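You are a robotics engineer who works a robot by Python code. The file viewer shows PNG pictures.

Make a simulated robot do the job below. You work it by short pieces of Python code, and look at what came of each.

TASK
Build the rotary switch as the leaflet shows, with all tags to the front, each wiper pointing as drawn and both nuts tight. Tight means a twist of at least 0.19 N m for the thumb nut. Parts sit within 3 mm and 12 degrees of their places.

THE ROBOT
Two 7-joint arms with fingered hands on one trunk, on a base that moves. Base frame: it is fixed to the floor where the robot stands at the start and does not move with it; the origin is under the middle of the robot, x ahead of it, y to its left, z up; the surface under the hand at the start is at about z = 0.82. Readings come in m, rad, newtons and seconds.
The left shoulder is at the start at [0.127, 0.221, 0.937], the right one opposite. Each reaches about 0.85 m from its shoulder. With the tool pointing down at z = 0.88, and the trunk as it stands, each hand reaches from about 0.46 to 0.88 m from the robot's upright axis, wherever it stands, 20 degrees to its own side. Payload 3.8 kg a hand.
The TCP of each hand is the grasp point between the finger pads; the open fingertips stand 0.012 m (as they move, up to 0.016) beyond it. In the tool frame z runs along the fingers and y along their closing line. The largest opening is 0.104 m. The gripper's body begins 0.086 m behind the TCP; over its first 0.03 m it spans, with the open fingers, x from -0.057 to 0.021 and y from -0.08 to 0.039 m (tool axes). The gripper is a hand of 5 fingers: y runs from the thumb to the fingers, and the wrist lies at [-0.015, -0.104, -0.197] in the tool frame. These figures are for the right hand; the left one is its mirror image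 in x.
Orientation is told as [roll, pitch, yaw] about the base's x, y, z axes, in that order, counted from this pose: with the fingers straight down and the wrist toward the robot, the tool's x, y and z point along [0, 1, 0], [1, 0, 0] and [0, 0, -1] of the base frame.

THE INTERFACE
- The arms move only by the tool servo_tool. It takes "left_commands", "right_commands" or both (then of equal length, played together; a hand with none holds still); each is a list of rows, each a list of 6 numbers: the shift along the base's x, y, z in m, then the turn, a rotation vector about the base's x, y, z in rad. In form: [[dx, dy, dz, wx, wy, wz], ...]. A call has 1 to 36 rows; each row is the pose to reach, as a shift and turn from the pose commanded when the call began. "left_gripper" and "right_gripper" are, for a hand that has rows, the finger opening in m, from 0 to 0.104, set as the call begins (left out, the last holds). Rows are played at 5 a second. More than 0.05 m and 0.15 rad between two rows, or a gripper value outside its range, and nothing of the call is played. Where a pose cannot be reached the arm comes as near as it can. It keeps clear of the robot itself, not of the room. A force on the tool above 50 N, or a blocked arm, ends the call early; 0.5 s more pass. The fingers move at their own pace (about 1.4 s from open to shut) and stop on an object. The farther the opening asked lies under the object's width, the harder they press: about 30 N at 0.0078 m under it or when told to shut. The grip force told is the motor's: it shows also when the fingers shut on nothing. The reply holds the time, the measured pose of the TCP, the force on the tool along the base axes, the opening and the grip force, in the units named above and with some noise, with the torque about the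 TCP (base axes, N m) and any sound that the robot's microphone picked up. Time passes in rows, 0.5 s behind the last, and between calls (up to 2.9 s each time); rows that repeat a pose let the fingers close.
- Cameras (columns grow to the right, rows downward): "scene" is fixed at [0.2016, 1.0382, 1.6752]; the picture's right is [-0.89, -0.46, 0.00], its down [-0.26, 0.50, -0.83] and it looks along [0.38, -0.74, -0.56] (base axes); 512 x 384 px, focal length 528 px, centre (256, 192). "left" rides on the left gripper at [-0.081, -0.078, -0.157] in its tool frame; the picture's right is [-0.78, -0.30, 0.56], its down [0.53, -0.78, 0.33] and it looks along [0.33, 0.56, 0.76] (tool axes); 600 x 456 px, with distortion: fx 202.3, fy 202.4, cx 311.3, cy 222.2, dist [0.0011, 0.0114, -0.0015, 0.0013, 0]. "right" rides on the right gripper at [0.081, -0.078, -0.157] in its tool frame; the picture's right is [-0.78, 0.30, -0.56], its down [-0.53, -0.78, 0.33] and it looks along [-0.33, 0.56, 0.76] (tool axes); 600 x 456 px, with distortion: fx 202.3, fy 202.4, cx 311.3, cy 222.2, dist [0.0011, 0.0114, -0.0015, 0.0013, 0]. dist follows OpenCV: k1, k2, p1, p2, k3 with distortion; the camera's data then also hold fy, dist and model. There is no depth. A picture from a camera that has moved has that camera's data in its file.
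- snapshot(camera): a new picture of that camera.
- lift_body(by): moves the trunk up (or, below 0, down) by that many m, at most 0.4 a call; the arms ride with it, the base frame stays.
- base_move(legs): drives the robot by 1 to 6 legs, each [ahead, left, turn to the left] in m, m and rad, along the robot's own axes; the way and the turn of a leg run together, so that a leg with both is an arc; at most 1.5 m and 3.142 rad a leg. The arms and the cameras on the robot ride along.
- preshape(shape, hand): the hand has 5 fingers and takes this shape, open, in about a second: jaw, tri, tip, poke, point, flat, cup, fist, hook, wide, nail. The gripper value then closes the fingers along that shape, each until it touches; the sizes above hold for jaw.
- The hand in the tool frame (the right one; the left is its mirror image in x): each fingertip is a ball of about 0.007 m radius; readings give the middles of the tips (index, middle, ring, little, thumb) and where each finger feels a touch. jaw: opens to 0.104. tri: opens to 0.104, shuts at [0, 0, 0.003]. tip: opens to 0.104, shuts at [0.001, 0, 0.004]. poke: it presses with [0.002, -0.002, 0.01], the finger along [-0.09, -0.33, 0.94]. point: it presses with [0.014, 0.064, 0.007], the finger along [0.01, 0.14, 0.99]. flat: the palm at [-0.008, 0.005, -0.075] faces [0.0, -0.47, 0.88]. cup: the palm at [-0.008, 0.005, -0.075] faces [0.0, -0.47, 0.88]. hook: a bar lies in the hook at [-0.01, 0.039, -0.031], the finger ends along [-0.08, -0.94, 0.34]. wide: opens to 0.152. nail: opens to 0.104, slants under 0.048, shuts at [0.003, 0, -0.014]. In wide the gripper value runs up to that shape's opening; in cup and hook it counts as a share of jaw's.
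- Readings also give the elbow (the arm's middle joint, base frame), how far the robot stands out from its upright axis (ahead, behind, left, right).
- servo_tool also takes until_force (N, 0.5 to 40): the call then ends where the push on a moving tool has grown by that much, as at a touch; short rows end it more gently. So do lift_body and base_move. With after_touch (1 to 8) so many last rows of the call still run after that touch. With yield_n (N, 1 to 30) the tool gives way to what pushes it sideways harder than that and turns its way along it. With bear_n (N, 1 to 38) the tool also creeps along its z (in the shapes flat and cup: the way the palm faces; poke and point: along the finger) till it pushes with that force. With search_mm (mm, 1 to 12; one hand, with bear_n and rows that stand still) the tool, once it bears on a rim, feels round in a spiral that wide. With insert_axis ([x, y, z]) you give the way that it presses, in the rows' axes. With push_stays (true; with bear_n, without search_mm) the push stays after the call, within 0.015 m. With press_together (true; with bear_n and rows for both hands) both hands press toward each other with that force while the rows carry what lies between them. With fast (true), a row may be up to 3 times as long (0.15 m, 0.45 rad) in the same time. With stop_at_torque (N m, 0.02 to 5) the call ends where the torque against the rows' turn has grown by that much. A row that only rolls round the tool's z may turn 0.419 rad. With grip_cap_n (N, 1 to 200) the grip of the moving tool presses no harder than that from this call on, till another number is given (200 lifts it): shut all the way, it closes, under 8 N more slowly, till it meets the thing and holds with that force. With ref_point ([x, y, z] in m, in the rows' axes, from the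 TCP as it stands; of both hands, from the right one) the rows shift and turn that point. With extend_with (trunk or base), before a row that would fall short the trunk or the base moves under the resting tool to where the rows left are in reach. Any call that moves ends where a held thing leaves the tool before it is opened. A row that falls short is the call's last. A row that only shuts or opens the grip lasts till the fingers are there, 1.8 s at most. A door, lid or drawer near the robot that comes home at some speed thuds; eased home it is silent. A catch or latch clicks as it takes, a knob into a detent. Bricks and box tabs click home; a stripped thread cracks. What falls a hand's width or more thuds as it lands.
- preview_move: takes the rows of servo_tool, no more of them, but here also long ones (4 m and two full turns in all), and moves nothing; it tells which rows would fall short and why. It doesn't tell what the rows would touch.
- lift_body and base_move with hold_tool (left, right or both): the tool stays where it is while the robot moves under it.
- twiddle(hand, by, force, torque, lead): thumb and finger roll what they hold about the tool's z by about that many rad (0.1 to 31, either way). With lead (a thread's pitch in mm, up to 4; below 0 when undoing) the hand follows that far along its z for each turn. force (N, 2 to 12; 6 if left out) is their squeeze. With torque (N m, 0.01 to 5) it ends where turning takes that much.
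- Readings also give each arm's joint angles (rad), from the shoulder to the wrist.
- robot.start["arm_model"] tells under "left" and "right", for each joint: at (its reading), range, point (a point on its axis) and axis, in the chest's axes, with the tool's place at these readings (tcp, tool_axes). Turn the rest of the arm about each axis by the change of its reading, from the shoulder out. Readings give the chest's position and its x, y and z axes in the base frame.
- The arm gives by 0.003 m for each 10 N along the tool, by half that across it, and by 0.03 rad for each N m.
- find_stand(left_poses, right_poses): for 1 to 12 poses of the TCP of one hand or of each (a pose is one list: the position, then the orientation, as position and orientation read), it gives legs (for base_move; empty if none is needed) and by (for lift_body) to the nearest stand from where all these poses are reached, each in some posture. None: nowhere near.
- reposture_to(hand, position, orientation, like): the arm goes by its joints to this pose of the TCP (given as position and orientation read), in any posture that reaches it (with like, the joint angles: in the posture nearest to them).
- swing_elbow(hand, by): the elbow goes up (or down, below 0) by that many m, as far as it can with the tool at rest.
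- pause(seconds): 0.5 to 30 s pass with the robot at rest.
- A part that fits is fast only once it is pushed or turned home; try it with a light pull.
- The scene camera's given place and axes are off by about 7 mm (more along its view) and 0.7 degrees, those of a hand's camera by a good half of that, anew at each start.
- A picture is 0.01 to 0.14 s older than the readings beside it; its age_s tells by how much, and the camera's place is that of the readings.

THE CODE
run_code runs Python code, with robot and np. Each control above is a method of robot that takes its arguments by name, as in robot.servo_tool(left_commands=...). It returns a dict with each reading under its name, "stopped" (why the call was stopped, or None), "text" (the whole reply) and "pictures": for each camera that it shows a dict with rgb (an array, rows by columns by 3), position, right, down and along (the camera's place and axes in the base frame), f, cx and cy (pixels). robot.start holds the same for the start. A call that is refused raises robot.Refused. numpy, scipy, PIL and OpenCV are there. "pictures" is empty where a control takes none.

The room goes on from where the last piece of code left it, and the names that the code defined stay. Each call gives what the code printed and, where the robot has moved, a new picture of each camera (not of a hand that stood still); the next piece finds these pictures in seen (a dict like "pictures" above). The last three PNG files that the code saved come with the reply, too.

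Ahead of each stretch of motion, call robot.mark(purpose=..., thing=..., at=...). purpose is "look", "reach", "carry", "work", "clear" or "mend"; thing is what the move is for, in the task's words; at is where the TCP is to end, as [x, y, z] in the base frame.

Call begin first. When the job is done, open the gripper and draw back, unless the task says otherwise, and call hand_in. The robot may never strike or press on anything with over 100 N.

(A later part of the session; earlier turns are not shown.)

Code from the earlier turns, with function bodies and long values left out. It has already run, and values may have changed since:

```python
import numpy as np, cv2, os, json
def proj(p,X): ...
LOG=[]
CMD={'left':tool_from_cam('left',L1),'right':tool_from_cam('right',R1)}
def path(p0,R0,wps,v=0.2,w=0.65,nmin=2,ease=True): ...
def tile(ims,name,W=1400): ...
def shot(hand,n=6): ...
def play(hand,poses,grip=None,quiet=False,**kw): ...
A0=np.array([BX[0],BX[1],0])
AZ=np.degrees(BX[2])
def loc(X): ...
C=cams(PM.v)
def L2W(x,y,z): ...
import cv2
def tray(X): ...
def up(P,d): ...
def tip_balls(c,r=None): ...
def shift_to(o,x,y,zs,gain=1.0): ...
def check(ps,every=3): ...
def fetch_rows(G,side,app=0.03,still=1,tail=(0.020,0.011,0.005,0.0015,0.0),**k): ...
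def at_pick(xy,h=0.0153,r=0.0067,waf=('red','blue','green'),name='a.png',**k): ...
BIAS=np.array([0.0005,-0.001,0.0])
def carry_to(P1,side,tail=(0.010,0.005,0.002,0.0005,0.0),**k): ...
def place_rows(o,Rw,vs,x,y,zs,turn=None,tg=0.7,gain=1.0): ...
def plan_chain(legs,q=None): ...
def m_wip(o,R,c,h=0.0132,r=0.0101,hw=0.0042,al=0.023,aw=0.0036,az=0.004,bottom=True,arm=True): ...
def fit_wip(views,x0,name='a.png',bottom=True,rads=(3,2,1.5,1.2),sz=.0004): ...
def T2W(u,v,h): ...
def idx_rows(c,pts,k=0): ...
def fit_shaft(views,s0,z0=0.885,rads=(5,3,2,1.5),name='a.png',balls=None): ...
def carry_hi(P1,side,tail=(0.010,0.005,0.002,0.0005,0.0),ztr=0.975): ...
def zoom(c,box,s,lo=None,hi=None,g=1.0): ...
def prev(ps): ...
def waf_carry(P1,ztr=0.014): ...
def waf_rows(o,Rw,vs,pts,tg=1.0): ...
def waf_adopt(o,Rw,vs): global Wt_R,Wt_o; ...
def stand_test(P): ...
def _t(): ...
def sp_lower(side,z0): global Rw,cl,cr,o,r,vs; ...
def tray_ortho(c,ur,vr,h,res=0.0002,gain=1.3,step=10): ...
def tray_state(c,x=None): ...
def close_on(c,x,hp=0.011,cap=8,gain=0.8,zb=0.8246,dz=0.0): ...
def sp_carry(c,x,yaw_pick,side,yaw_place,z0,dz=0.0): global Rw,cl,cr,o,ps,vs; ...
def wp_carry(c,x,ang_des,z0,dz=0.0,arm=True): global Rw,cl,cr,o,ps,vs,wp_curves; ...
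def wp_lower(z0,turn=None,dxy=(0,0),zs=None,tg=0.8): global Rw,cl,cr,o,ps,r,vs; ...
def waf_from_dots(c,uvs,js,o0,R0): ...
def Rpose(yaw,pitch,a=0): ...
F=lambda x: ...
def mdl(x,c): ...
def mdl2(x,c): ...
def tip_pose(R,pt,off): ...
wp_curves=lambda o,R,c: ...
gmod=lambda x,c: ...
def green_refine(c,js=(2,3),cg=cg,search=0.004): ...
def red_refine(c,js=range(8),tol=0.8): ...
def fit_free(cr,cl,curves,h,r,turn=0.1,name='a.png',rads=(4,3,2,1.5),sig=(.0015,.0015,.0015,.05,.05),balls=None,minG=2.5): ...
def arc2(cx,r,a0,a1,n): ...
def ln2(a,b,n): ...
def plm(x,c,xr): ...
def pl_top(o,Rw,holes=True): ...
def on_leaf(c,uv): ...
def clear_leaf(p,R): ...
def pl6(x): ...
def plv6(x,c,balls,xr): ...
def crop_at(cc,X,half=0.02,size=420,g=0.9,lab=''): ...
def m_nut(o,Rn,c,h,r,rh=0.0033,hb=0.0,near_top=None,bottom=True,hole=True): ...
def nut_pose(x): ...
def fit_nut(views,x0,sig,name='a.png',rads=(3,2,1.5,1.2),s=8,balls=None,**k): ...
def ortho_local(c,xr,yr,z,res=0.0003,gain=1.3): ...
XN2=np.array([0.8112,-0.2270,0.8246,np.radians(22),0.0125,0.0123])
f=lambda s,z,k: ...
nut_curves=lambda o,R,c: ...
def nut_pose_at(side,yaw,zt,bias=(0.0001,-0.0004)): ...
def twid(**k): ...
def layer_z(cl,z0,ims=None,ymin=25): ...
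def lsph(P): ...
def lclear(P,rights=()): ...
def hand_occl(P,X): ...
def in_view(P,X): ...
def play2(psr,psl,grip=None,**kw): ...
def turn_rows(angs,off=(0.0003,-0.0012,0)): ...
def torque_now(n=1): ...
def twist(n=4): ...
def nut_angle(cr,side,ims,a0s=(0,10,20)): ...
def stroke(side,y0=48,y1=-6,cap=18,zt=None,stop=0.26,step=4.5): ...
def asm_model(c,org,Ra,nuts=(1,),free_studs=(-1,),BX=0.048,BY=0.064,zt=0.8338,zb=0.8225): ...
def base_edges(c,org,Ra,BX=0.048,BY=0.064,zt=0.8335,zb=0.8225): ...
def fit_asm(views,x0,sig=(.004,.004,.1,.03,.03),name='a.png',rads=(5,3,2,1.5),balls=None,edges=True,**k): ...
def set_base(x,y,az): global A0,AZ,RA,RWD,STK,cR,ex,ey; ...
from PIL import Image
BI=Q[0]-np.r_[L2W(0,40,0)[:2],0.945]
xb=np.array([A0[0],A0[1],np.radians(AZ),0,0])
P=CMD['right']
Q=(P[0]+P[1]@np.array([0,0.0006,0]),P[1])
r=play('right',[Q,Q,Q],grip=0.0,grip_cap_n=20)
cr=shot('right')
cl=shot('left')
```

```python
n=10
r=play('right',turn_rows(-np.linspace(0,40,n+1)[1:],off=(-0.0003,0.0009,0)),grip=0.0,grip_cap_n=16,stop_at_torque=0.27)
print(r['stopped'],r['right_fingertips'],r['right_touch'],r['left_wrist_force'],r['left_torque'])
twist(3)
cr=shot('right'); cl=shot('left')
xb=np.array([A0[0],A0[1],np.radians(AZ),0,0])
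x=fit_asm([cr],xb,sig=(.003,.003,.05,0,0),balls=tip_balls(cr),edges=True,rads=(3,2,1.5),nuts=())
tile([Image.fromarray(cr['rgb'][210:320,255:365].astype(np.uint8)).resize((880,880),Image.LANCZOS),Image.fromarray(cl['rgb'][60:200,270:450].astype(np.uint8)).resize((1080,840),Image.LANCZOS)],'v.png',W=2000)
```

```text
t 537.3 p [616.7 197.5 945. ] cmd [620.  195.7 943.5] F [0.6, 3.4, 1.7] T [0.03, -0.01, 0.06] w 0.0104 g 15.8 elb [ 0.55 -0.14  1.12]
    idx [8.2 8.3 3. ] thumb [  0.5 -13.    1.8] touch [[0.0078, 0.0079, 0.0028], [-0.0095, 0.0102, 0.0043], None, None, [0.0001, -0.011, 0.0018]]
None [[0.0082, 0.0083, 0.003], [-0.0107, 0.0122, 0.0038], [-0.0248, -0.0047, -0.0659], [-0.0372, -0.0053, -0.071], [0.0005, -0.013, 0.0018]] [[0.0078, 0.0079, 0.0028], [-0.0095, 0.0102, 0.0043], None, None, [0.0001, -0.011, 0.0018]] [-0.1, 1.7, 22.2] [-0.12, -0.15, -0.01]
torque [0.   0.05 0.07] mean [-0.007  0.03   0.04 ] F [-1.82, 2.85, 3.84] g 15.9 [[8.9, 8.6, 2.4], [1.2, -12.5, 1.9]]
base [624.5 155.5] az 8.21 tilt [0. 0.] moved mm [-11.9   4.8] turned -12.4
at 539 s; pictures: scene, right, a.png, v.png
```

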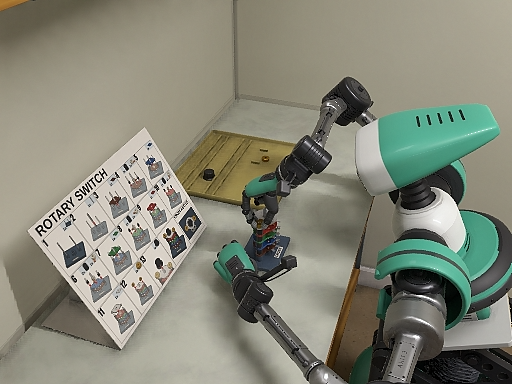

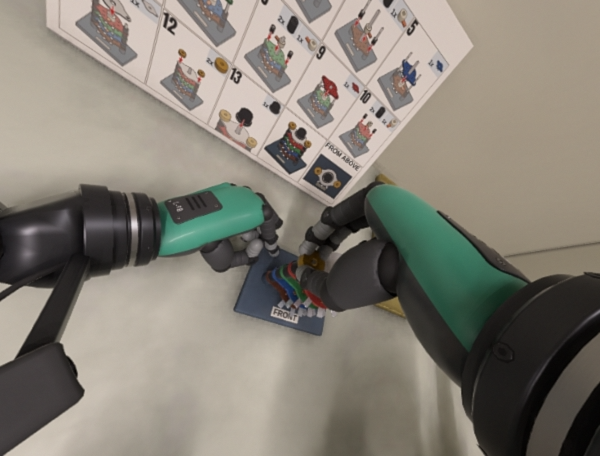

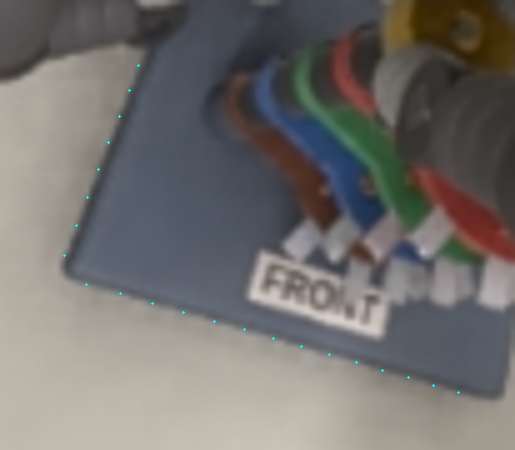

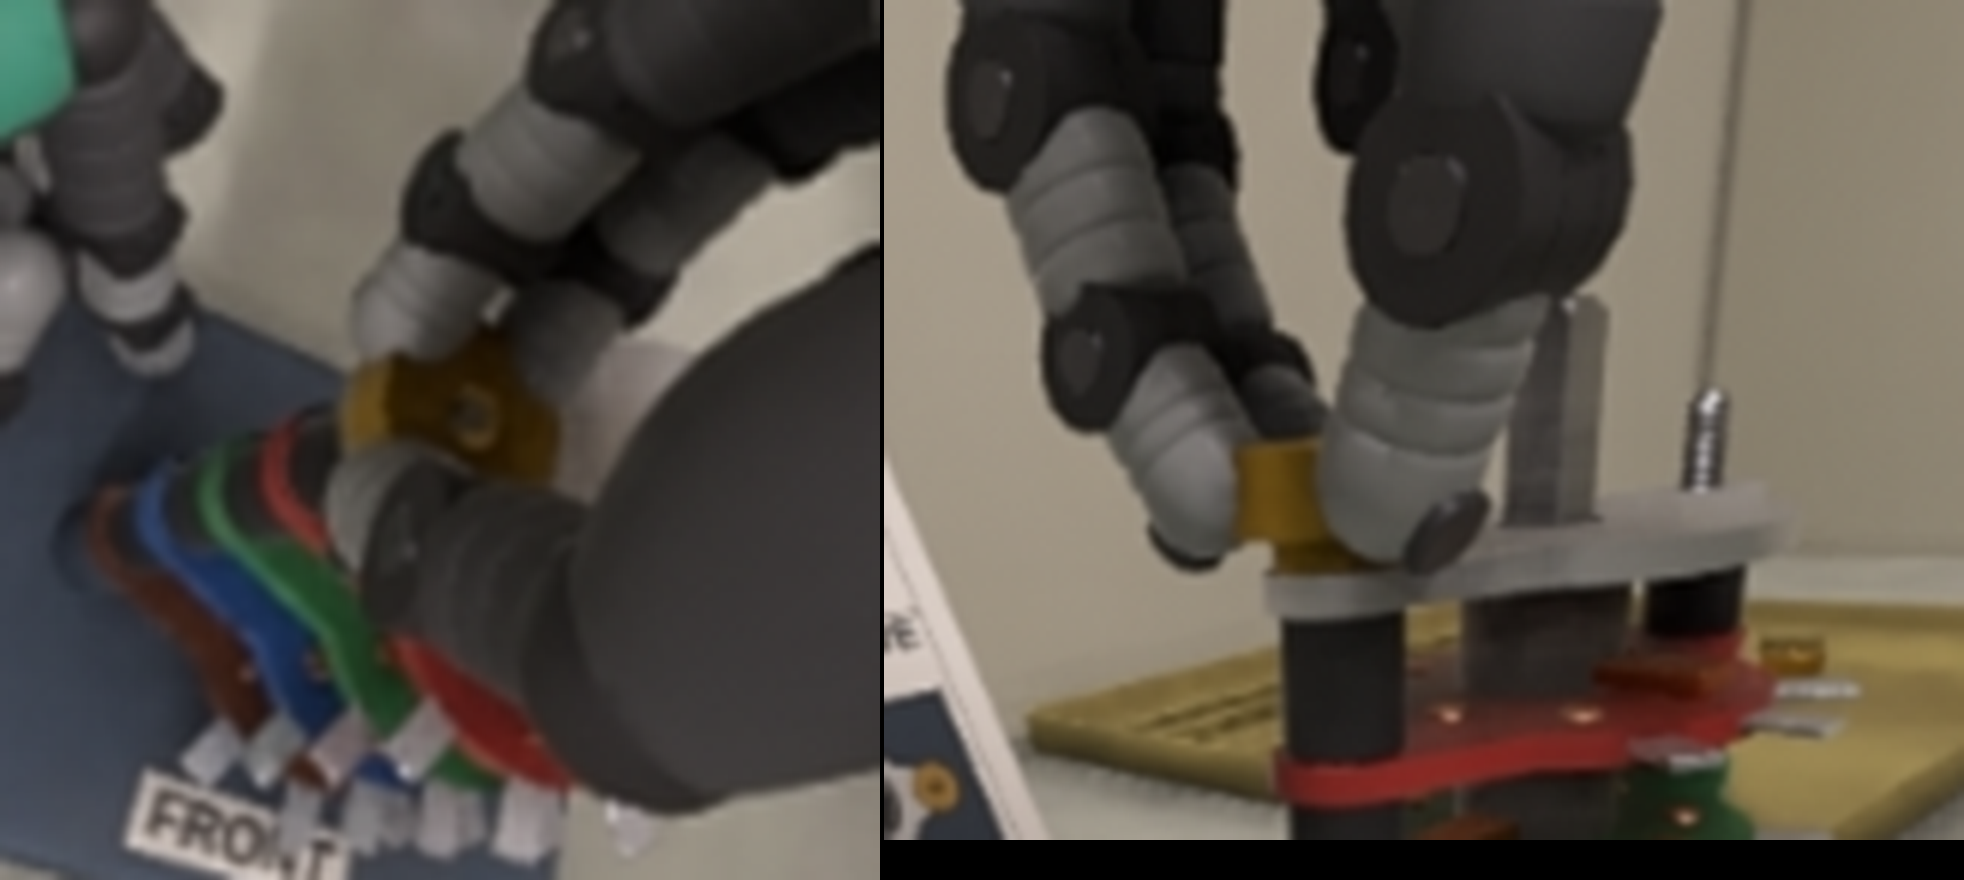

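```python
for r in LOG[-48:]:
    ft=np.array(r['right_fingertips'])*1000
    print(r.get('t'),r.get('right_position'),round(np.degrees(r.get('right_orientation')[2]),1),r.get('right_shape'),'w',r.get('right_width'),'g',r['right_grasp_force'],'T',r['right_torque'],'F',r['right_wrist_force'],'LT',r['left_torque'][2],ft[[0,4]].round(0).tolist(),(r.get('stopped') or '')[:60])
for r in LOG[-48:]:
    if 'roll' in r['text']: print([l for l in r['text'].split('\n') if 'roll' in l or 'twid' in l])
```

```text
386.3 [0.9491, -0.0066, 0.8369] -21.0 tip w 0.0649 g 0.1 T [-0.02, 0.0, 0.01] F [-1.2, 0.1, 0.7] LT 0.0 [[0.0, 39.0, 4.0], [0.0, -40.0, 3.0]] 
387.4 [0.946, -0.005, 0.8368] -21.0 tip w 0.0644 g 0.0 T [-0.01, 0.02, 0.03] F [0.5, -0.5, 0.0] LT -0.02 [[0.0, 39.0, 4.0], [0.0, -39.0, 3.0]] 
388.9 [0.9455, -0.0053, 0.8371] -21.0 tip w 0.0495 g 7.7 T [-0.03, -0.01, -0.01] F [-0.3, 0.1, -0.1] LT -0.01 [[0.0, 32.0, 4.0], [-0.0, -31.0, 3.0]] 
393.4 [0.6367, 0.1497, 0.9668] 72.7 tip w 0.0493 g 7.9 T [-0.01, 0.03, 0.01] F [-0.5, -0.9, -0.4] LT 0.01 [[0.0, 32.0, 4.0], [-0.0, -31.0, 3.0]] 
395.1 [0.6345, 0.1512, 0.9513] 73.0 tip w 0.0489 g 8.3 T [0.01, 0.01, -0.03] F [0.0, 0.1, -1.8] LT 0.01 [[0.0, 32.0, 4.0], [1.0, -32.0, 2.0]] 
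397.3 [0.638, 0.1508, 0.9389] 73.4 tip w 0.0489 g 7.6 T [-0.01, 0.03, -0.02] F [-1.7, -0.3, 0.0] LT 0.02 [[0.0, 32.0, 4.0], [1.0, -32.0, 2.0]] 
399.0 [0.64, 0.1482, 0.9789] 73.5 tip w 0.0631 g 0.0 T [0.0, -0.03, 0.03] F [-0.4, -0.1, -0.7] LT 0.0 [[-0.0, 37.0, 4.0], [-0.0, -38.0, 2.0]] 
402.5 [0.8264, -0.0892, 0.8386] 70.4 tip w 0.0316 g 0.0 T [0.0, 0.02, 0.0] F [0.4, 0.7, -0.2] LT 0.0 [[1.0, 23.0, 4.0], [0.0, -23.0, 4.0]] 
403.4 [0.8251, -0.0904, 0.8393] 70.4 tip w 0.0154 g 8.0 T [0.02, 0.0, 0.04] F [0.2, 0.4, 1.5] LT -0.06 [[-1.0, 16.0, 5.0], [-0.0, -20.0, 4.0]] 
407.3 [0.622, 0.1895, 0.963] 84.9 tip w 0.018 g 4.3 T [-0.01, 0.02, -0.03] F [0.2, 0.1, -0.1] LT -0.02 [[-1.0, 16.0, 5.0], [1.0, -19.0, 3.0]] 
408.8 [0.6231, 0.1879, 0.9597] 84.9 tip w 0.0169 g 4.0 T [0.01, -0.02, 0.0] F [0.8, 0.2, 0.6] LT -0.01 [[-0.0, 15.0, 4.0], [1.0, -19.0, 3.0]] stopped in row 5 (right hand): the force on the tool changed
410.9 [0.6239, 0.1883, 0.9544] 84.9 tip w 0.0183 g 3.8 T [0.05, -0.02, -0.03] F [-1.2, 0.4, -0.5] LT -0.01 [[-0.0, 15.0, 4.0], [-1.0, -19.0, 3.0]] 
412.6 [0.6236, 0.1891, 0.9526] 84.9 tip w 0.0154 g 4.4 T [0.01, 0.01, -0.01] F [0.2, 0.7, 1.0] LT -0.03 [[-0.0, 16.0, 5.0], [-1.0, -19.0, 3.0]] stopped in row 6 (right hand): the force on the tool changed
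415.4 [0.6238, 0.1878, 0.9504] 25.2 tip w 0.0166 g 8.2 T [0.02, -0.01, 0.02] F [0.4, 1.2, 2.4] LT -0.01 [[-0.0, 15.0, 4.0], [-1.0, -19.0, 2.0]] 
453.3 [0.624, 0.1882, 0.9475] 24.8 tip w 0.0205 g 0.1 T [-0.01, 0.03, 0.03] F [0.2, -0.4, 0.3] LT 0.01 [[7.0, 19.0, 4.0], [-8.0, -20.0, 4.0]] 
474.4 [0.6233, 0.1866, 0.9465] 24.8 tip w 0.0255 g 0.0 T [-0.01, 0.0, -0.01] F [-0.2, -0.5, 0.0] LT -0.02 [[0.0, 20.0, 4.0], [-1.0, -24.0, 2.0]] the twist at the wrist rose to the torque asked for
476.0 [0.6234, 0.1867, 0.9465] 24.8 tip w 0.0264 g 0.0 T [0.01, 0.02, -0.01] F [-0.1, 0.5, -0.4] LT 0.02 [[0.0, 21.0, 3.0], [0.0, -22.0, 3.0]] 
478.6 [0.6234, 0.1866, 0.9465] 24.8 tip w 0.0264 g 0.1 T [0.04, 0.0, -0.01] F [-0.1, -0.3, -0.6] LT 0.02 [[0.0, 21.0, 3.0], [0.0, -22.0, 3.0]] 
480.6 [0.6233, 0.1866, 0.9464] 24.8 tip w 0.0264 g 0.1 T [0.02, 0.0, -0.02] F [-0.1, -0.5, 0.7] LT 0.03 [[0.0, 21.0, 3.0], [0.0, -22.0, 3.0]] stopped in row 7 (left hand): the force on the tool changed 
481.7 [0.6228, 0.1867, 0.9465] 24.8 tip w 0.0264 g 0.1 T [0.05, -0.03, -0.04] F [0.1, -0.5, 0.1] LT 0.0 [[0.0, 21.0, 3.0], [0.0, -22.0, 3.0]] 
483.5 [0.6236, 0.1873, 0.9457] 24.8 tip w 0.0264 g 0.0 T [-0.01, 0.01, 0.01] F [0.1, -0.7, 0.1] LT -0.03 [[0.0, 21.0, 3.0], [0.0, -22.0, 3.0]] 
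485.2 [0.6234, 0.1875, 0.9454] 24.8 tip w 0.0148 g 23.9 T [0.01, 0.03, 0.02] F [-1.6, 2.6, -0.2] LT 0.01 [[1.0, 14.0, 4.0], [0.0, -18.0, 3.0]] 
488.9 [0.6238, 0.187, 0.9457] -8.9 tip w 0.0142 g 23.9 T [0.04, 0.0, 0.1] F [-0.5, 2.3, 0.1] LT 0.02 [[0.0, 11.0, 3.0], [2.0, -16.0, 3.0]] 
489.5 [0.6238, 0.187, 0.9457] -8.9 tip w 0.0136 g 23.7 T [-0.01, 0.02, 0.08] F [-0.9, 3.6, 0.0] LT 0.03 [[0.0, 11.0, 3.0], [2.0, -16.0, 3.0]] 
490.0 [0.6238, 0.187, 0.9457] -8.9 tip w 0.0136 g 23.8 T [0.04, 0.0, 0.09] F [-1.0, 3.4, 0.8] LT 0.01 [[0.0, 11.0, 3.0], [2.0, -16.0, 3.0]] 
490.5 [0.6238, 0.1871, 0.9457] -8.9 tip w 0.0135 g 24.5 T [-0.01, 0.01, 0.06] F [-1.3, 2.9, -0.5] LT -0.01 [[0.0, 11.0, 3.0], [2.0, -16.0, 3.0]] 
494.9 [0.6226, 0.1878, 0.9441] 44.7 tip w 0.0228 g 0.0 T [0.0, -0.03, -0.02] F [0.1, 0.1, 0.1] LT 0.02 [[-0.0, 18.0, 4.0], [-0.0, -20.0, 3.0]] 
496.2 [0.6245, 0.1872, 0.9445] 44.6 tip w 0.0151 g 19.5 T [-0.01, 0.01, 0.02] F [3.1, -1.5, 0.9] LT -0.03 [[1.0, 11.0, 4.0], [-3.0, -14.0, 3.0]] 
500.1 [0.6235, 0.1854, 0.9449] -5.4 tip w 0.0111 g 20.1 T [-0.04, -0.01, 0.1] F [-0.4, -2.9, -0.3] LT 0.03 [[1.0, 9.0, 3.0], [-4.0, -15.0, 2.0]] 
500.6 [0.6235, 0.1854, 0.9449] -5.4 tip w 0.0111 g 19.5 T [-0.03, 0.0, 0.14] F [-0.6, -3.9, -1.1] LT 0.02 [[1.0, 9.0, 3.0], [-4.0, -15.0, 2.0]] 
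501.1 [0.6235, 0.1854, 0.9449] -5.4 tip w 0.0111 g 19.9 T [-0.01, 0.01, 0.13] F [-0.2, -3.6, -0.4] LT 0.0 [[1.0, 9.0, 3.0], [-4.0, -15.0, 2.0]] 
504.6 [0.6239, 0.1889, 0.9425] 48.0 tip w 0.0293 g 0.1 T [0.01, 0.01, -0.02] F [1.1, -0.1, -0.9] LT 0.01 [[0.0, 21.0, 4.0], [0.0, -22.0, 2.0]] 
505.7 [0.6253, 0.1879, 0.944] 47.8 tip w 0.0215 g 17.9 T [-0.03, 0.01, -0.03] F [3.5, 1.4, 2.4] LT -0.04 [[1.0, 15.0, 4.0], [-0.0, -21.0, 3.0]] 
510.2 [0.6255, 0.184, 0.9449] -6.3 tip w 0.0026 g 18.0 T [0.01, 0.05, -0.02] F [3.3, -3.2, -1.4] LT 0.02 [[3.0, 4.0, 2.0], [-4.0, 3.0, -1.0]] stopped in row 12 (right hand): the held thing left the tool
510.7 [0.6236, 0.1843, 0.9465] -6.3 tip w 0.0017 g 17.7 T [0.05, -0.02, -0.01] F [2.0, -3.1, -0.3] LT 0.02 [[2.0, 7.0, 3.0], [-3.0, 1.0, 0.0]] 
511.2 [0.626, 0.1838, 0.9458] -6.3 tip w 0.0009 g 18.2 T [-0.04, -0.02, -0.05] F [5.3, -3.0, 0.1] LT 0.01 [[2.0, 4.0, 3.0], [-4.0, 4.0, -1.0]] 
514.1 [0.6178, 0.1972, 0.9812] 42.1 tip w 0.0 g 6.0 T [-0.01, 0.01, -0.04] F [-0.8, -1.0, 0.2] LT 0.0 [[2.0, 4.0, 3.0], [-4.0, -0.0, 1.0]] 
515.0 [0.6171, 0.2003, 0.9809] 42.1 tri w 0.097 g 0.1 T [0.01, 0.01, 0.0] F [0.1, 0.1, -0.4] LT -0.02 [[6.0, 54.0, 4.0], [0.0, -57.0, 3.0]] 
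518.1 [0.6151, 0.1987, 0.9809] 42.1 tri w 0.096 g 0.0 T [0.0, 0.0, 0.01] F [-0.6, 1.1, -0.1] LT 0.01 [[8.0, 59.0, 2.0], [0.0, -59.0, 3.0]] 
525.7 [0.614, 0.1981, 0.9813] 42.1 tri w 0.096 g 0.2 T [-0.02, -0.04, -0.03] F [0.2, -0.3, 0.4] LT 0.04 [[8.0, 59.0, 2.0], [0.0, -59.0, 3.0]] 
526.3 [0.614, 0.1981, 0.9813] 42.1 tri w 0.096 g 0.0 T [-0.02, -0.01, 0.0] F [-0.4, 0.1, -0.4] LT -0.03 [[8.0, 59.0, 2.0], [0.0, -59.0, 3.0]] 
531.7 [0.6166, 0.1992, 0.9632] 42.1 tri w 0.0373 g 0.0 T [-0.02, 0.01, 0.0] F [0.4, 0.0, 0.1] LT 0.0 [[8.0, 25.0, 4.0], [-0.0, -27.0, 2.0]] 
533.1 [0.6185, 0.1956, 0.944] 41.9 tri w 0.0329 g 0.1 T [0.02, 0.0, 0.0] F [-0.8, -0.5, -0.1] LT 0.0 [[9.0, 23.0, 4.0], [0.0, -24.0, 3.0]] 
534.8 [0.6163, 0.1973, 0.9446] 42.1 tri w 0.0118 g 20.7 T [0.04, 0.03, 0.02] F [-2.3, 1.6, 0.3] LT 0.01 [[8.0, 9.0, 3.0], [2.0, -12.0, 2.0]] 
537.3 [0.6167, 0.1975, 0.945] 2.3 tri w 0.0104 g 15.8 T [0.03, -0.01, 0.06] F [0.6, 3.4, 1.7] LT -0.01 [[8.0, 8.0, 3.0], [0.0, -13.0, 2.0]] 
537.8 [0.6185, 0.1979, 0.9449] 2.2 tri w 0.0098 g 16.2 T [0.02, 0.15, 0.0] F [0.1, 1.5, 2.3] LT 0.02 [[11.0, 10.0, 3.0], [2.0, -13.0, 2.0]] 
538.3 [0.6194, 0.1976, 0.9455] 2.1 tri w 0.0098 g 16.1 T [-0.02, -0.01, 0.05] F [-2.1, 1.6, 1.9] LT -0.02 [[9.0, 9.0, 3.0], [2.0, -13.0, 2.0]] 
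538.9 [0.6193, 0.1976, 0.9454] 2.2 tri w 0.0096 g 15.9 T [-0.02, -0.05, 0.07] F [-0.9, 3.2, 1.7] LT 0.04 [[9.0, 9.0, 2.0], [1.0, -12.0, 2.0]] 
['fingers rolled: 12.654']
['fingers rolled: 6.597']
at 539 s; pictures: none, as the robot has not moved
```

```python
C['Lt1']=cl; C['Rt1']=cr
print([ (r['t'],r[k]) for r in LOG[-60:] for k in r if 'sound' in k or 'heard' in k])
print([k for k in C if k[0]=='L'][-12:])
P=CMD['right']; Q=(np.array([0.6198,0.1950,0.9445]),Rpose(44,0))
r=play('right',[P,P]+path(*P,[Q],v=0.05,w=0.7),grip=0.030)
cr=shot('right',10); cl=shot('left',10); C['Lt2']=cl; C['Rt2']=cr; print(cr['tool'][0])
x=fit_asm([cr],xb,sig=(.003,.003,.05,0,0),balls=tip_balls(cr),edges=True,rads=(3,2,1.5),name=None)
def big(c,box,s,g=0.8):
    a=c['f32'][box[1]:box[3],box[0]:box[2]]; a=(np.clip(a/255,0,1)**g*255); a=cv2.resize(a,None,fx=s,fy=s,interpolation=cv2.INTER_CUBIC); return Image.fromarray(np.clip(a,0,255).astype(np.uint8))
import cv2
tile([big(cr,(285,238,335,288),18),big(cl,(315,120,385,170),15)],'v.png',W=2000)
```

```text
[]
['L0', 'L1', 'L2', 'L3', 'L4', 'Lobs', 'La', 'Lt1']
t 542.2 p [616.7 196.3 944.4] cmd [619.8 195.  944.5] F [-0.3, -0.1, 0.4] T [0.02, -0.03, 0.02] w 0.0293 g 0.0 elb [ 0.59 -0.21  1.07]
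    idx [ 7.5 22.5  3.1] thumb [ -0.1 -23.6   3.2] touch None
[0.6165 0.198  0.9459]
base [624.7 157.8] az 8.18 tilt [0. 0.] moved mm [-11.7   7.2] turned -12.4
at 542 s; pictures: scene, right, v.png
```

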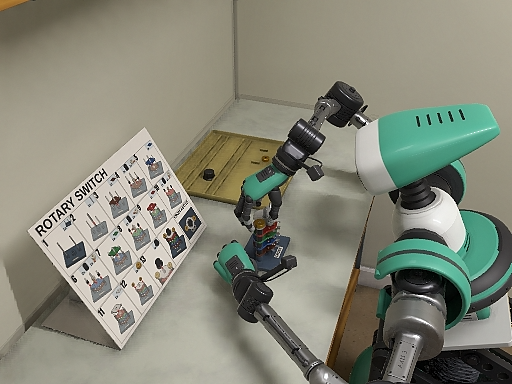

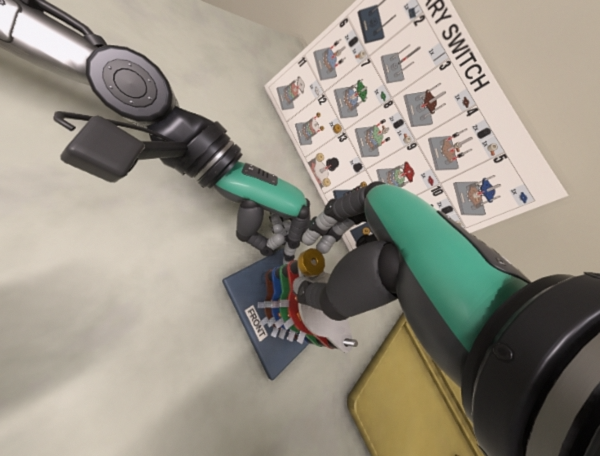

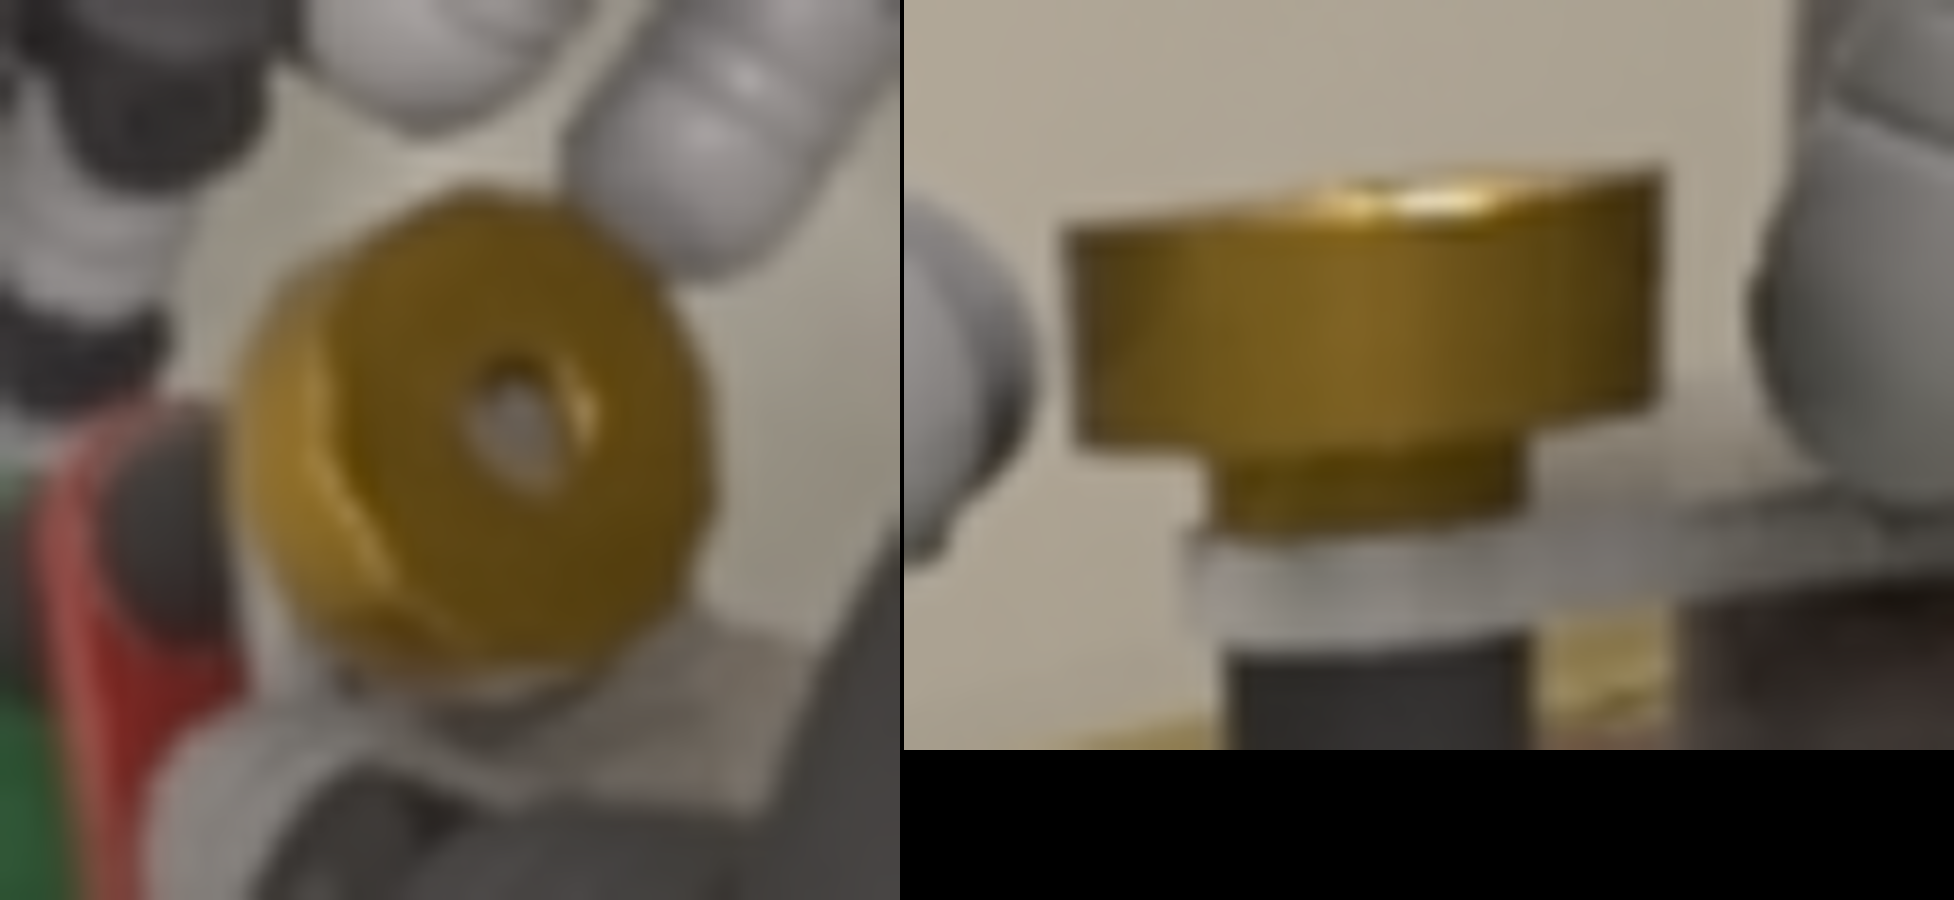

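```python
from scipy.ndimage import map_coordinates
def facet(c,ctr,zt=0.9456,name=None,r0=0.0121,span=None):
    """12th harmonic of the top face outline; returns corner angle mod 30 (world deg)"""
    img=c['f32']; g=(img[...,0]-img[...,2])/(img.sum(2)+30)*3   # yellowness
    lum=img.mean(2)
    th=np.radians(np.arange(0,360,2.)); rs=np.linspace(r0-0.003,r0+0.003,61)
    ctr=np.array(ctr[:2],float)
    v=c['position'][:2]-ctr; av=np.arctan2(v[1],v[0])
    far=np.cos(th-av)<0.1
    for it in range(3):
        Pts=np.stack([ctr[0]+np.outer(np.cos(th),rs),ctr[1]+np.outer(np.sin(th),rs),np.full((len(th),len(rs)),zt)],-1)
        uv=proj(c,Pts.reshape(-1,3)); I=map_coordinates(lum,[uv[:,1],uv[:,0]],order=3).reshape(len(th),-1)
        G=np.gradient(I,axis=1); k=G.argmax(1); 
        W=np.clip(G-0.5*G.max(1,keepdims=True),0,None); re=(W*rs).sum(1)/W.sum(1); w=np.clip(G.max(1),0,4)
        ok=w>0.5
        A=np.c_[np.ones_like(th),np.cos(th),np.sin(th),np.cos(2*th),np.sin(2*th),np.cos(3*th),np.sin(3*th),np.cos(12*th),np.sin(12*th)]
        ww=w*ok
        for j in range(5):
            s=np.linalg.lstsq(A*ww[:,None],re*ww,rcond=None)[0]; res=re-A@s; ww=w*ok/np.sqrt(1+(res/0.00025)**2)
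        ctr=ctr+s[1:3]*0.8
    ph=np.degrees(np.arctan2(s[-1],s[-2]))/12%30
    print('corner angle',round(ph,1),'amp mm',round(np.hypot(s[-1],s[-2])*1000,3),'ctr',(ctr*1000).round(1),'r',round(s[0]*1000,1))
    if name:
        import matplotlib; matplotlib.use('Agg'); import matplotlib.pyplot as plt
        f,ax=plt.subplots(2,1,figsize=(14,7)); ax[0].imshow(I.T,origin='lower',aspect='auto',extent=(0,360,rs[0],rs[-1]),cmap='gray'); ax[1].plot(np.degrees(th),re,np.degrees(th),A@s); ax[1].set_xlim(0,360); ax[1].set_ylim(rs[15],rs[-15]); f.savefig(name); plt.close(f)
    return ph
try:
    facet(cr,L2W(0,40,0),name='f.png')
except Exception as e:
    print(e); facet(cr,L2W(0,40,0))
```

```text
corner angle 23.0 amp mm 0.152 ctr [619.3 197.4] r 12.1
No module named 'matplotlib'
corner angle 23.0 amp mm 0.152 ctr [619.3 197.4] r 12.1
at 542 s; pictures: none, as the robot has not moved
```

```python
P=CMD['right']; Q=(P[0]+np.array([0.0018,-0.0007,0]),P[1])
r=play('right',[Q,Q,Q],grip=0.0,grip_cap_n=12)
print(r['right_fingertips'],r['right_touch'])
r=play('right',turn_rows(-np.linspace(0,22,6)[1:],off=(-0.0003,0.0009,0)),stop_at_torque=0.27)
print(r['stopped'],r['right_fingertips'],r['right_touch'],r['left_wrist_force'],r['left_torque'])
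twist(3)
cr=shot('right'); cl=shot('left'); C['Lt3']=cl; C['Rt3']=cr
tile([big(cr,(275,228,345,298),13),big(cl,(305,100,395,170),12)],'v.png',W=2000)
```

```text
t 543.3 p [620.5 195.1 946.3] cmd [621.6 194.3 944.5] F [-0.46, 0.99, 1.31] T [0.03, 0.0, -0.07] w 0.0165 g 4.8 elb [ 0.59 -0.21  1.07]
    idx [ 8.9 16.8  3.7] thumb [  1.2 -20.9   2.8] touch [None, [-0.0063, 0.0085, 0.0043], None, None, [-0.0044, -0.0233, 0.0115]]
[[0.0089, 0.0168, 0.0037], [-0.0094, 0.0125, 0.0041], [-0.0248, -0.007, -0.0551], [-0.037, -0.0082, -0.0616], [0.0012, -0.0209, 0.0028]] [None, [-0.0063, 0.0085, 0.0043], None, None, [-0.0044, -0.0233, 0.0115]]
t 545.0 p [619.1 194.9 944.9] cmd [621.5 194.7 944.5] F [-1.0, -1.6, 0.8] T [-0.01, -0.02, 0.1] w 0.0128 g 11.5 elb [ 0.57 -0.18  1.09]
    idx [ 8.4 10.4  3.4] thumb [ -2.3 -16.    3.2] touch [[0.0073, 0.0103, 0.0032], [-0.0062, 0.0086, 0.0028], None, None, [-0.0017, -0.0127, 0.0028]]
None [[0.0084, 0.0104, 0.0034], [-0.0088, 0.0108, 0.0029], [-0.0247, -0.0052, -0.0652], [-0.0375, -0.0063, -0.0702], [-0.0023, -0.016, 0.0032]] [[0.0073, 0.0103, 0.0032], [-0.0062, 0.0086, 0.0028], None, None, [-0.0017, -0.0127, 0.0028]] [0.0, -0.1, 19.5] [-0.14, -0.17, 0.02]
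torque [0.1  0.17 0.14] mean [0.003 0.023 0.137] F [-1.49, -3.17, 0.03] g 12.4 [[8.7, 11.5, 3.9], [-1.5, -15.7, 2.7]]
at 547 s; pictures: scene, right, v.png
```

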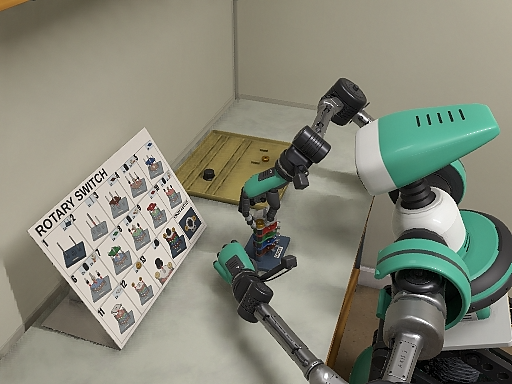

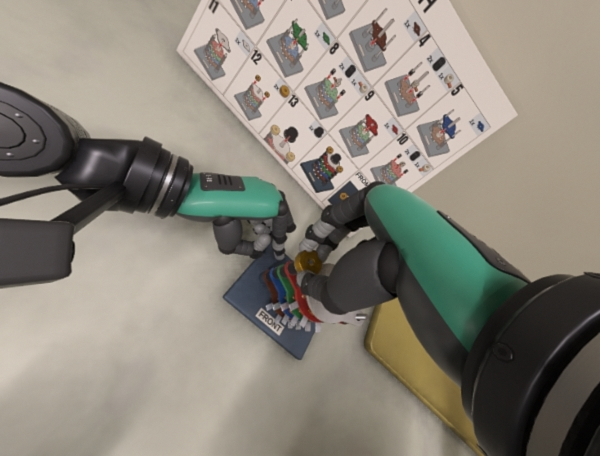

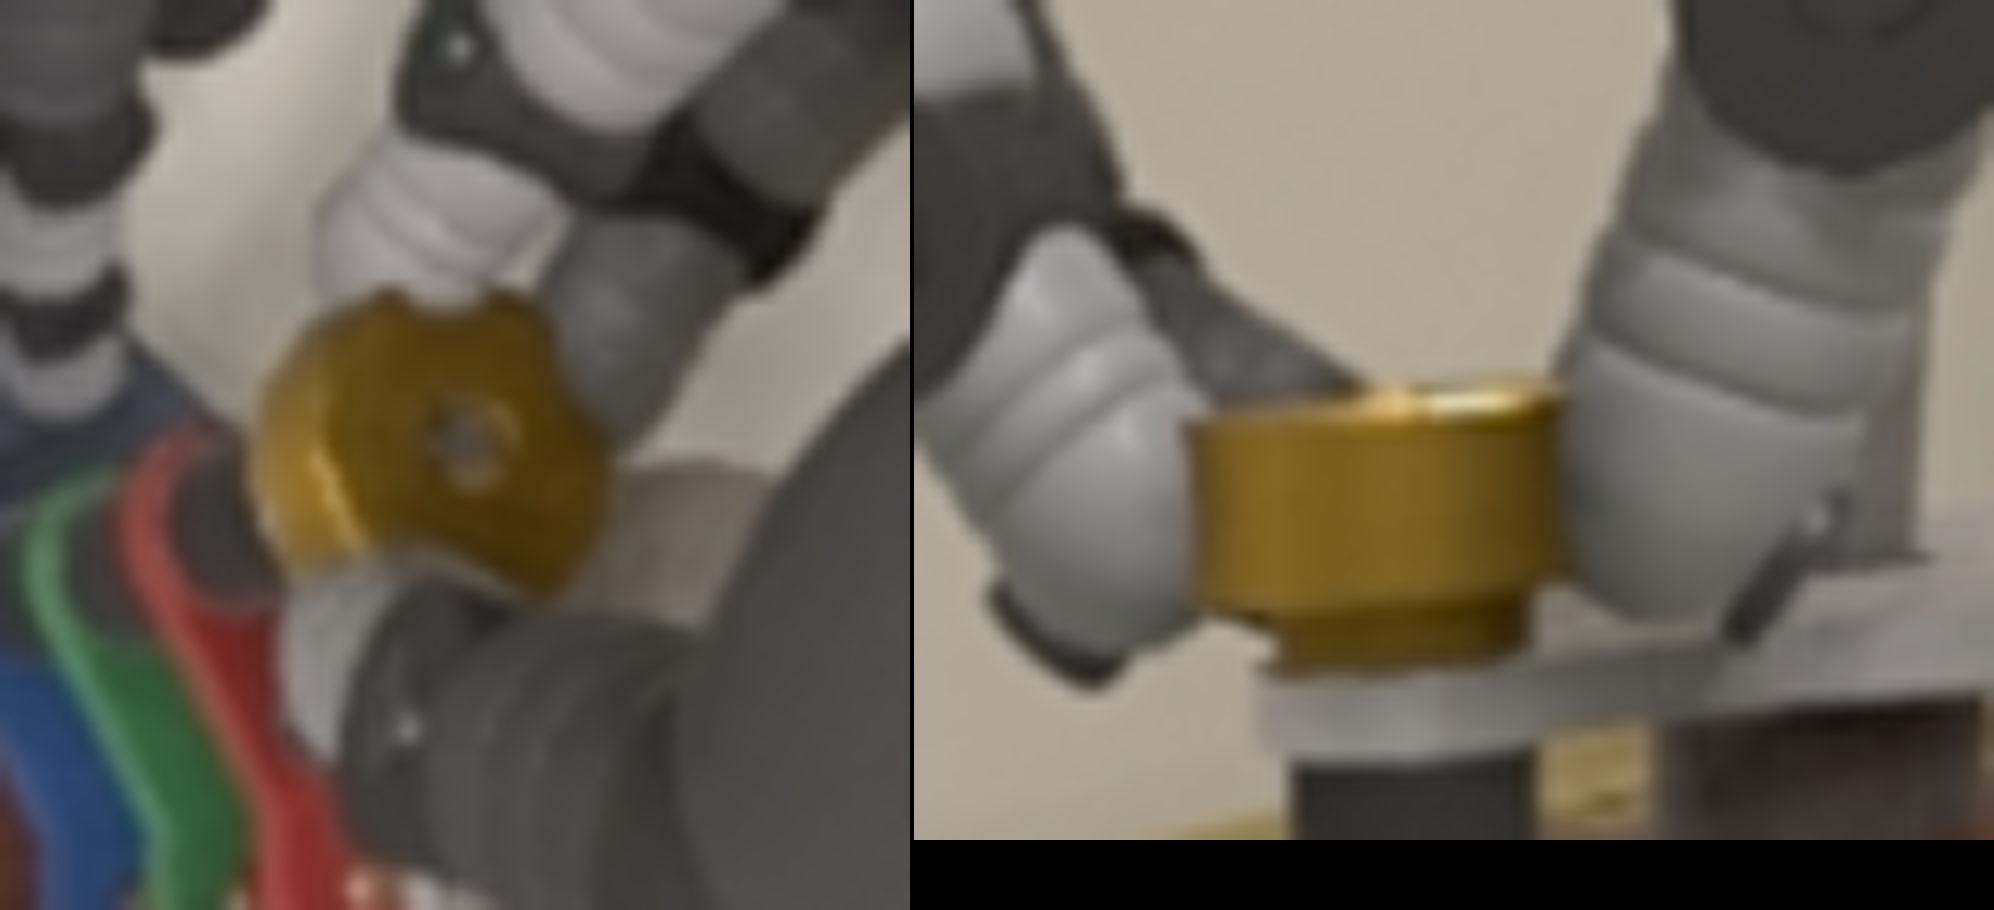

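```python
rows=turn_rows(-np.linspace(0,20,6)[1:],off=(-0.0003,0.0009,0)); rows=[up(p,0.0006*(i+1)/5) for i,p in enumerate(rows)]
r=play('right',rows,stop_at_torque=0.15)
print(r['stopped'],r['right_fingertips'],r['right_touch'],r['left_wrist_force'],r['left_torque'])
twist(3)
cr=shot('right'); cl=shot('left'); C['Lt4']=cl; C['Rt4']=cr
x=fit_asm([cr],xb,sig=(.003,.003,.05,0,0),balls=tip_balls(cr),edges=True,rads=(3,2,1.5),nuts=(),name=None)
tile([big(cr,(275,228,345,298),13),big(cl,(305,100,395,170),12)],'v.png',W=2000)
```

```text
t 548.0 p [618.7 195.3 945.3] cmd [621.5 195.  945.1] F [-2.0, -1.1, 0.5] T [0.01, -0.01, 0.27] w 0.0116 g 12.2 elb [ 0.55 -0.15  1.11]
    idx [ 8.7 11.5  3.9] thumb [ -3.2 -14.6   1.8] touch [[0.0081, 0.0091, 0.0051], [-0.0071, 0.0086, 0.0044], None, None, [-0.0021, -0.013, 0.0025]]
None [[0.0087, 0.0115, 0.0039], [-0.0079, 0.0113, 0.0038], [-0.0248, -0.0034, -0.0648], [-0.0375, -0.0063, -0.0702], [-0.0032, -0.0146, 0.0018]] [[0.0081, 0.0091, 0.0051], [-0.0071, 0.0086, 0.0044], None, None, [-0.0021, -0.013, 0.0025]] [0.0, 0.4, 19.4] [-0.13, -0.17, 0.0]
torque [0.23 0.29 0.29] mean [-0.003  0.     0.27 ] F [-1.34, -2.03, 0.04] g 12.2 [[8.7, 11.5, 3.9], [-3.9, -15.5, 3.2]]
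base [622.6 156.5] az 8.18 tilt [0. 0.] moved mm [-13.8   5.8] turned -12.4
at 549 s; pictures: scene, right, v.png
```

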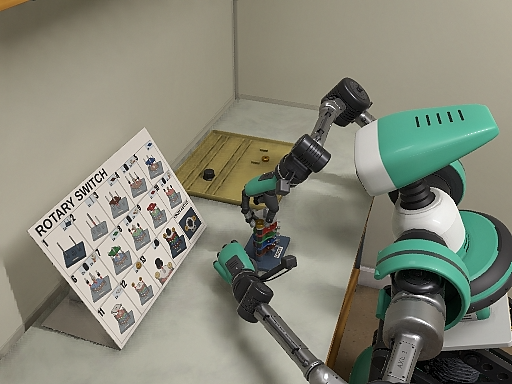

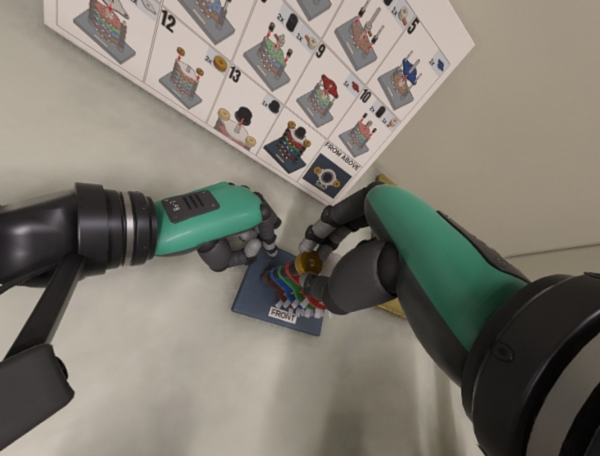

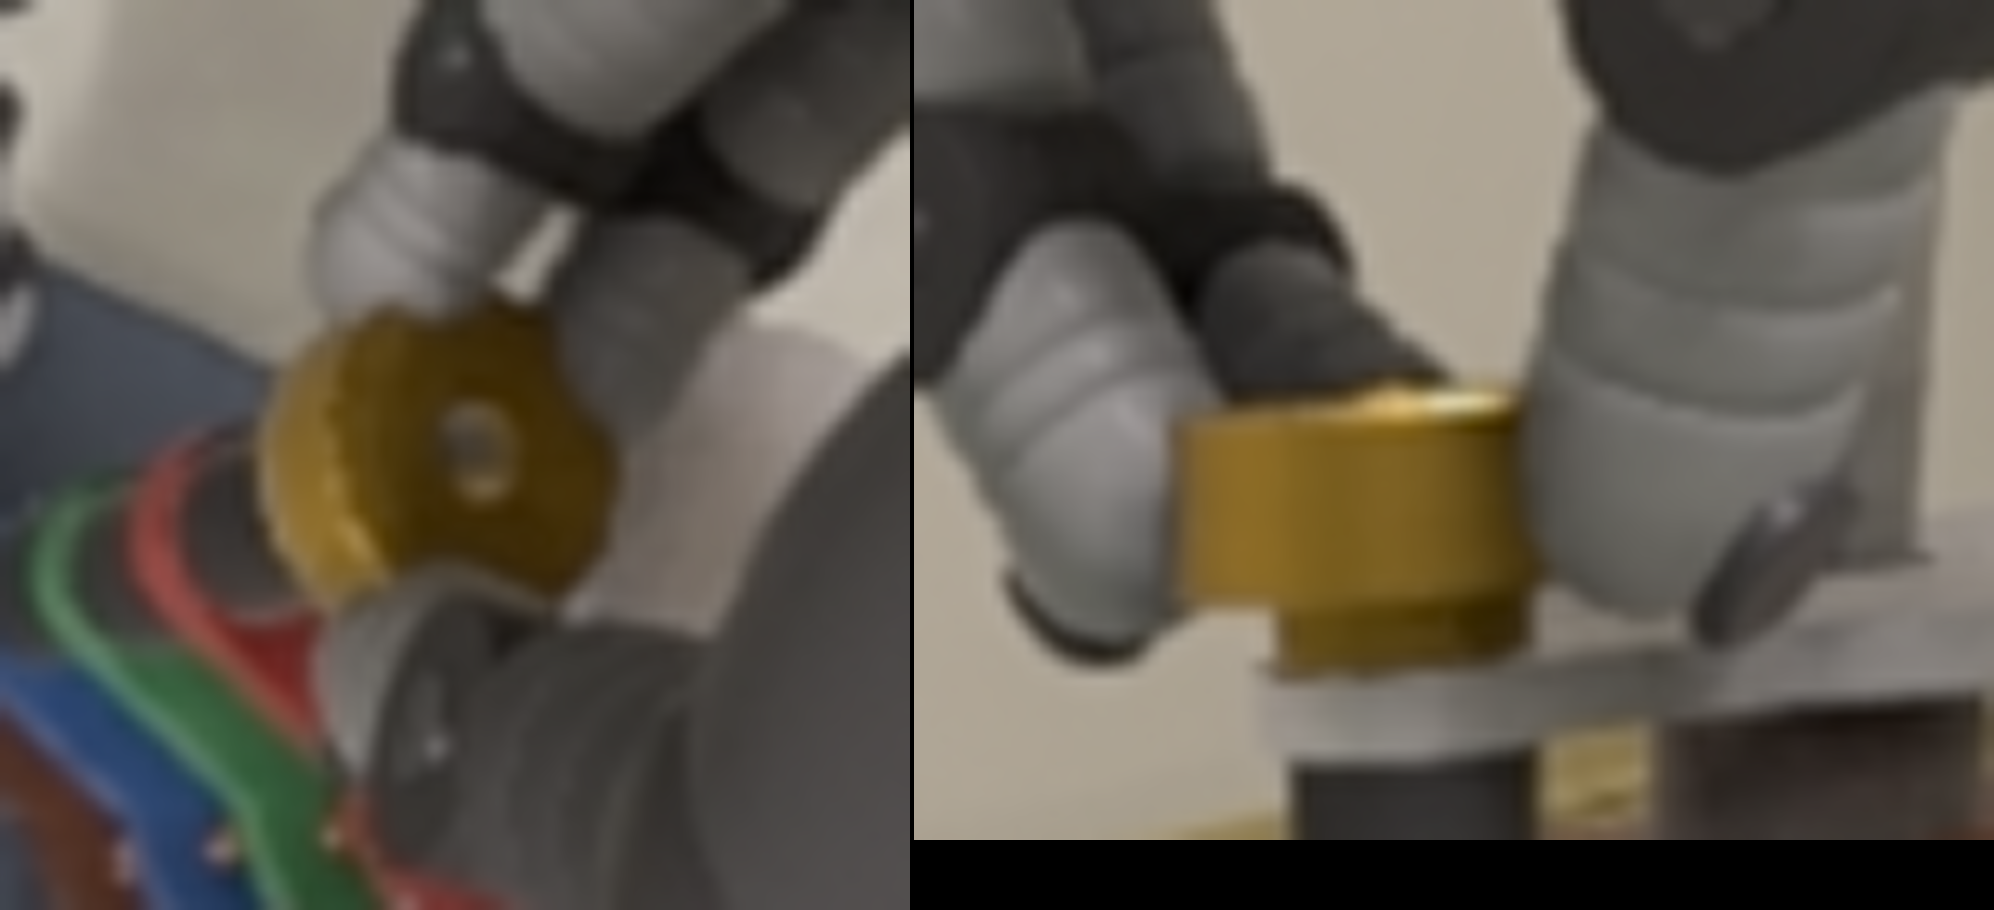

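```python
print(list(C.keys())); print(BIAS, tray(XN2[:3]))
```

```text
['L0', 'L1', 'L2', 'L3', 'R0', 'R1', 'R3', 'S0', 'R5', 'R6', 'R17', 'L4', 'R18', 'R12', 'R9', 'R20', 'R21', 'R22', 'Rg', 'Rr', 'Rd0', 'Rd', 'Rd2', 'Rp', 'Lobs', 'Na', 'La', 'M_r', 'M_l', 'Lt1', 'Rt1', 'Lt2', 'Rt2', 'Lt3', 'Rt3', 'Lt4', 'Rt4']
[ 0.0005 -0.001   0.    ] [-21.3652 103.0414]
at 549 s; pictures: none, as the robot has not moved
```

```python
ims=[]
for k in ['Na','R22','Rg','Rd','Rd2','Rd0','Rp','Rr']:
    c=C[k]; print(k,c['position'].round(3),proj(c,XN2[:3]).round(0),proj(c,T2W(120,228,10)).round(0))
for k in ['Na','R22','Rg','Rd']:
    ims.append(tray_ortho(C[k],(-70,30),(55,155),8,res=0.00022))
for k in ['Na','R22','Rg','Rd','Rd2','Rd0','Rp','Rr']:
    ims.append(tray_ortho(C[k],(70,170),(180,280),15,res=0.00022))
tile(ims,'v.png',W=1900)
```

```text
Na [0.514 0.193 1.096] [454. 497.] [435. 350.]
R22 [ 0.842 -0.062  0.987] [355. 384.] [221. 210.]
Rg [ 0.864 -0.146  0.939] [ 55672. -10495.] [248. 202.]
Rd [ 0.806 -0.099  1.   ] [-2706.  3531.] [309. 357.]
Rd2 [ 0.806 -0.1    0.987] [-5620.  6855.] [318. 357.]
Rd0 [ 0.805 -0.101  1.037] [-530. 1104.] [289. 351.]
Rp [0.899 0.079 1.012] [474. 403.] [358. 303.]
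Rr [ 0.669 -0.018  1.035] [375. 418.] [369. 255.]
at 549 s; pictures: v.png
```

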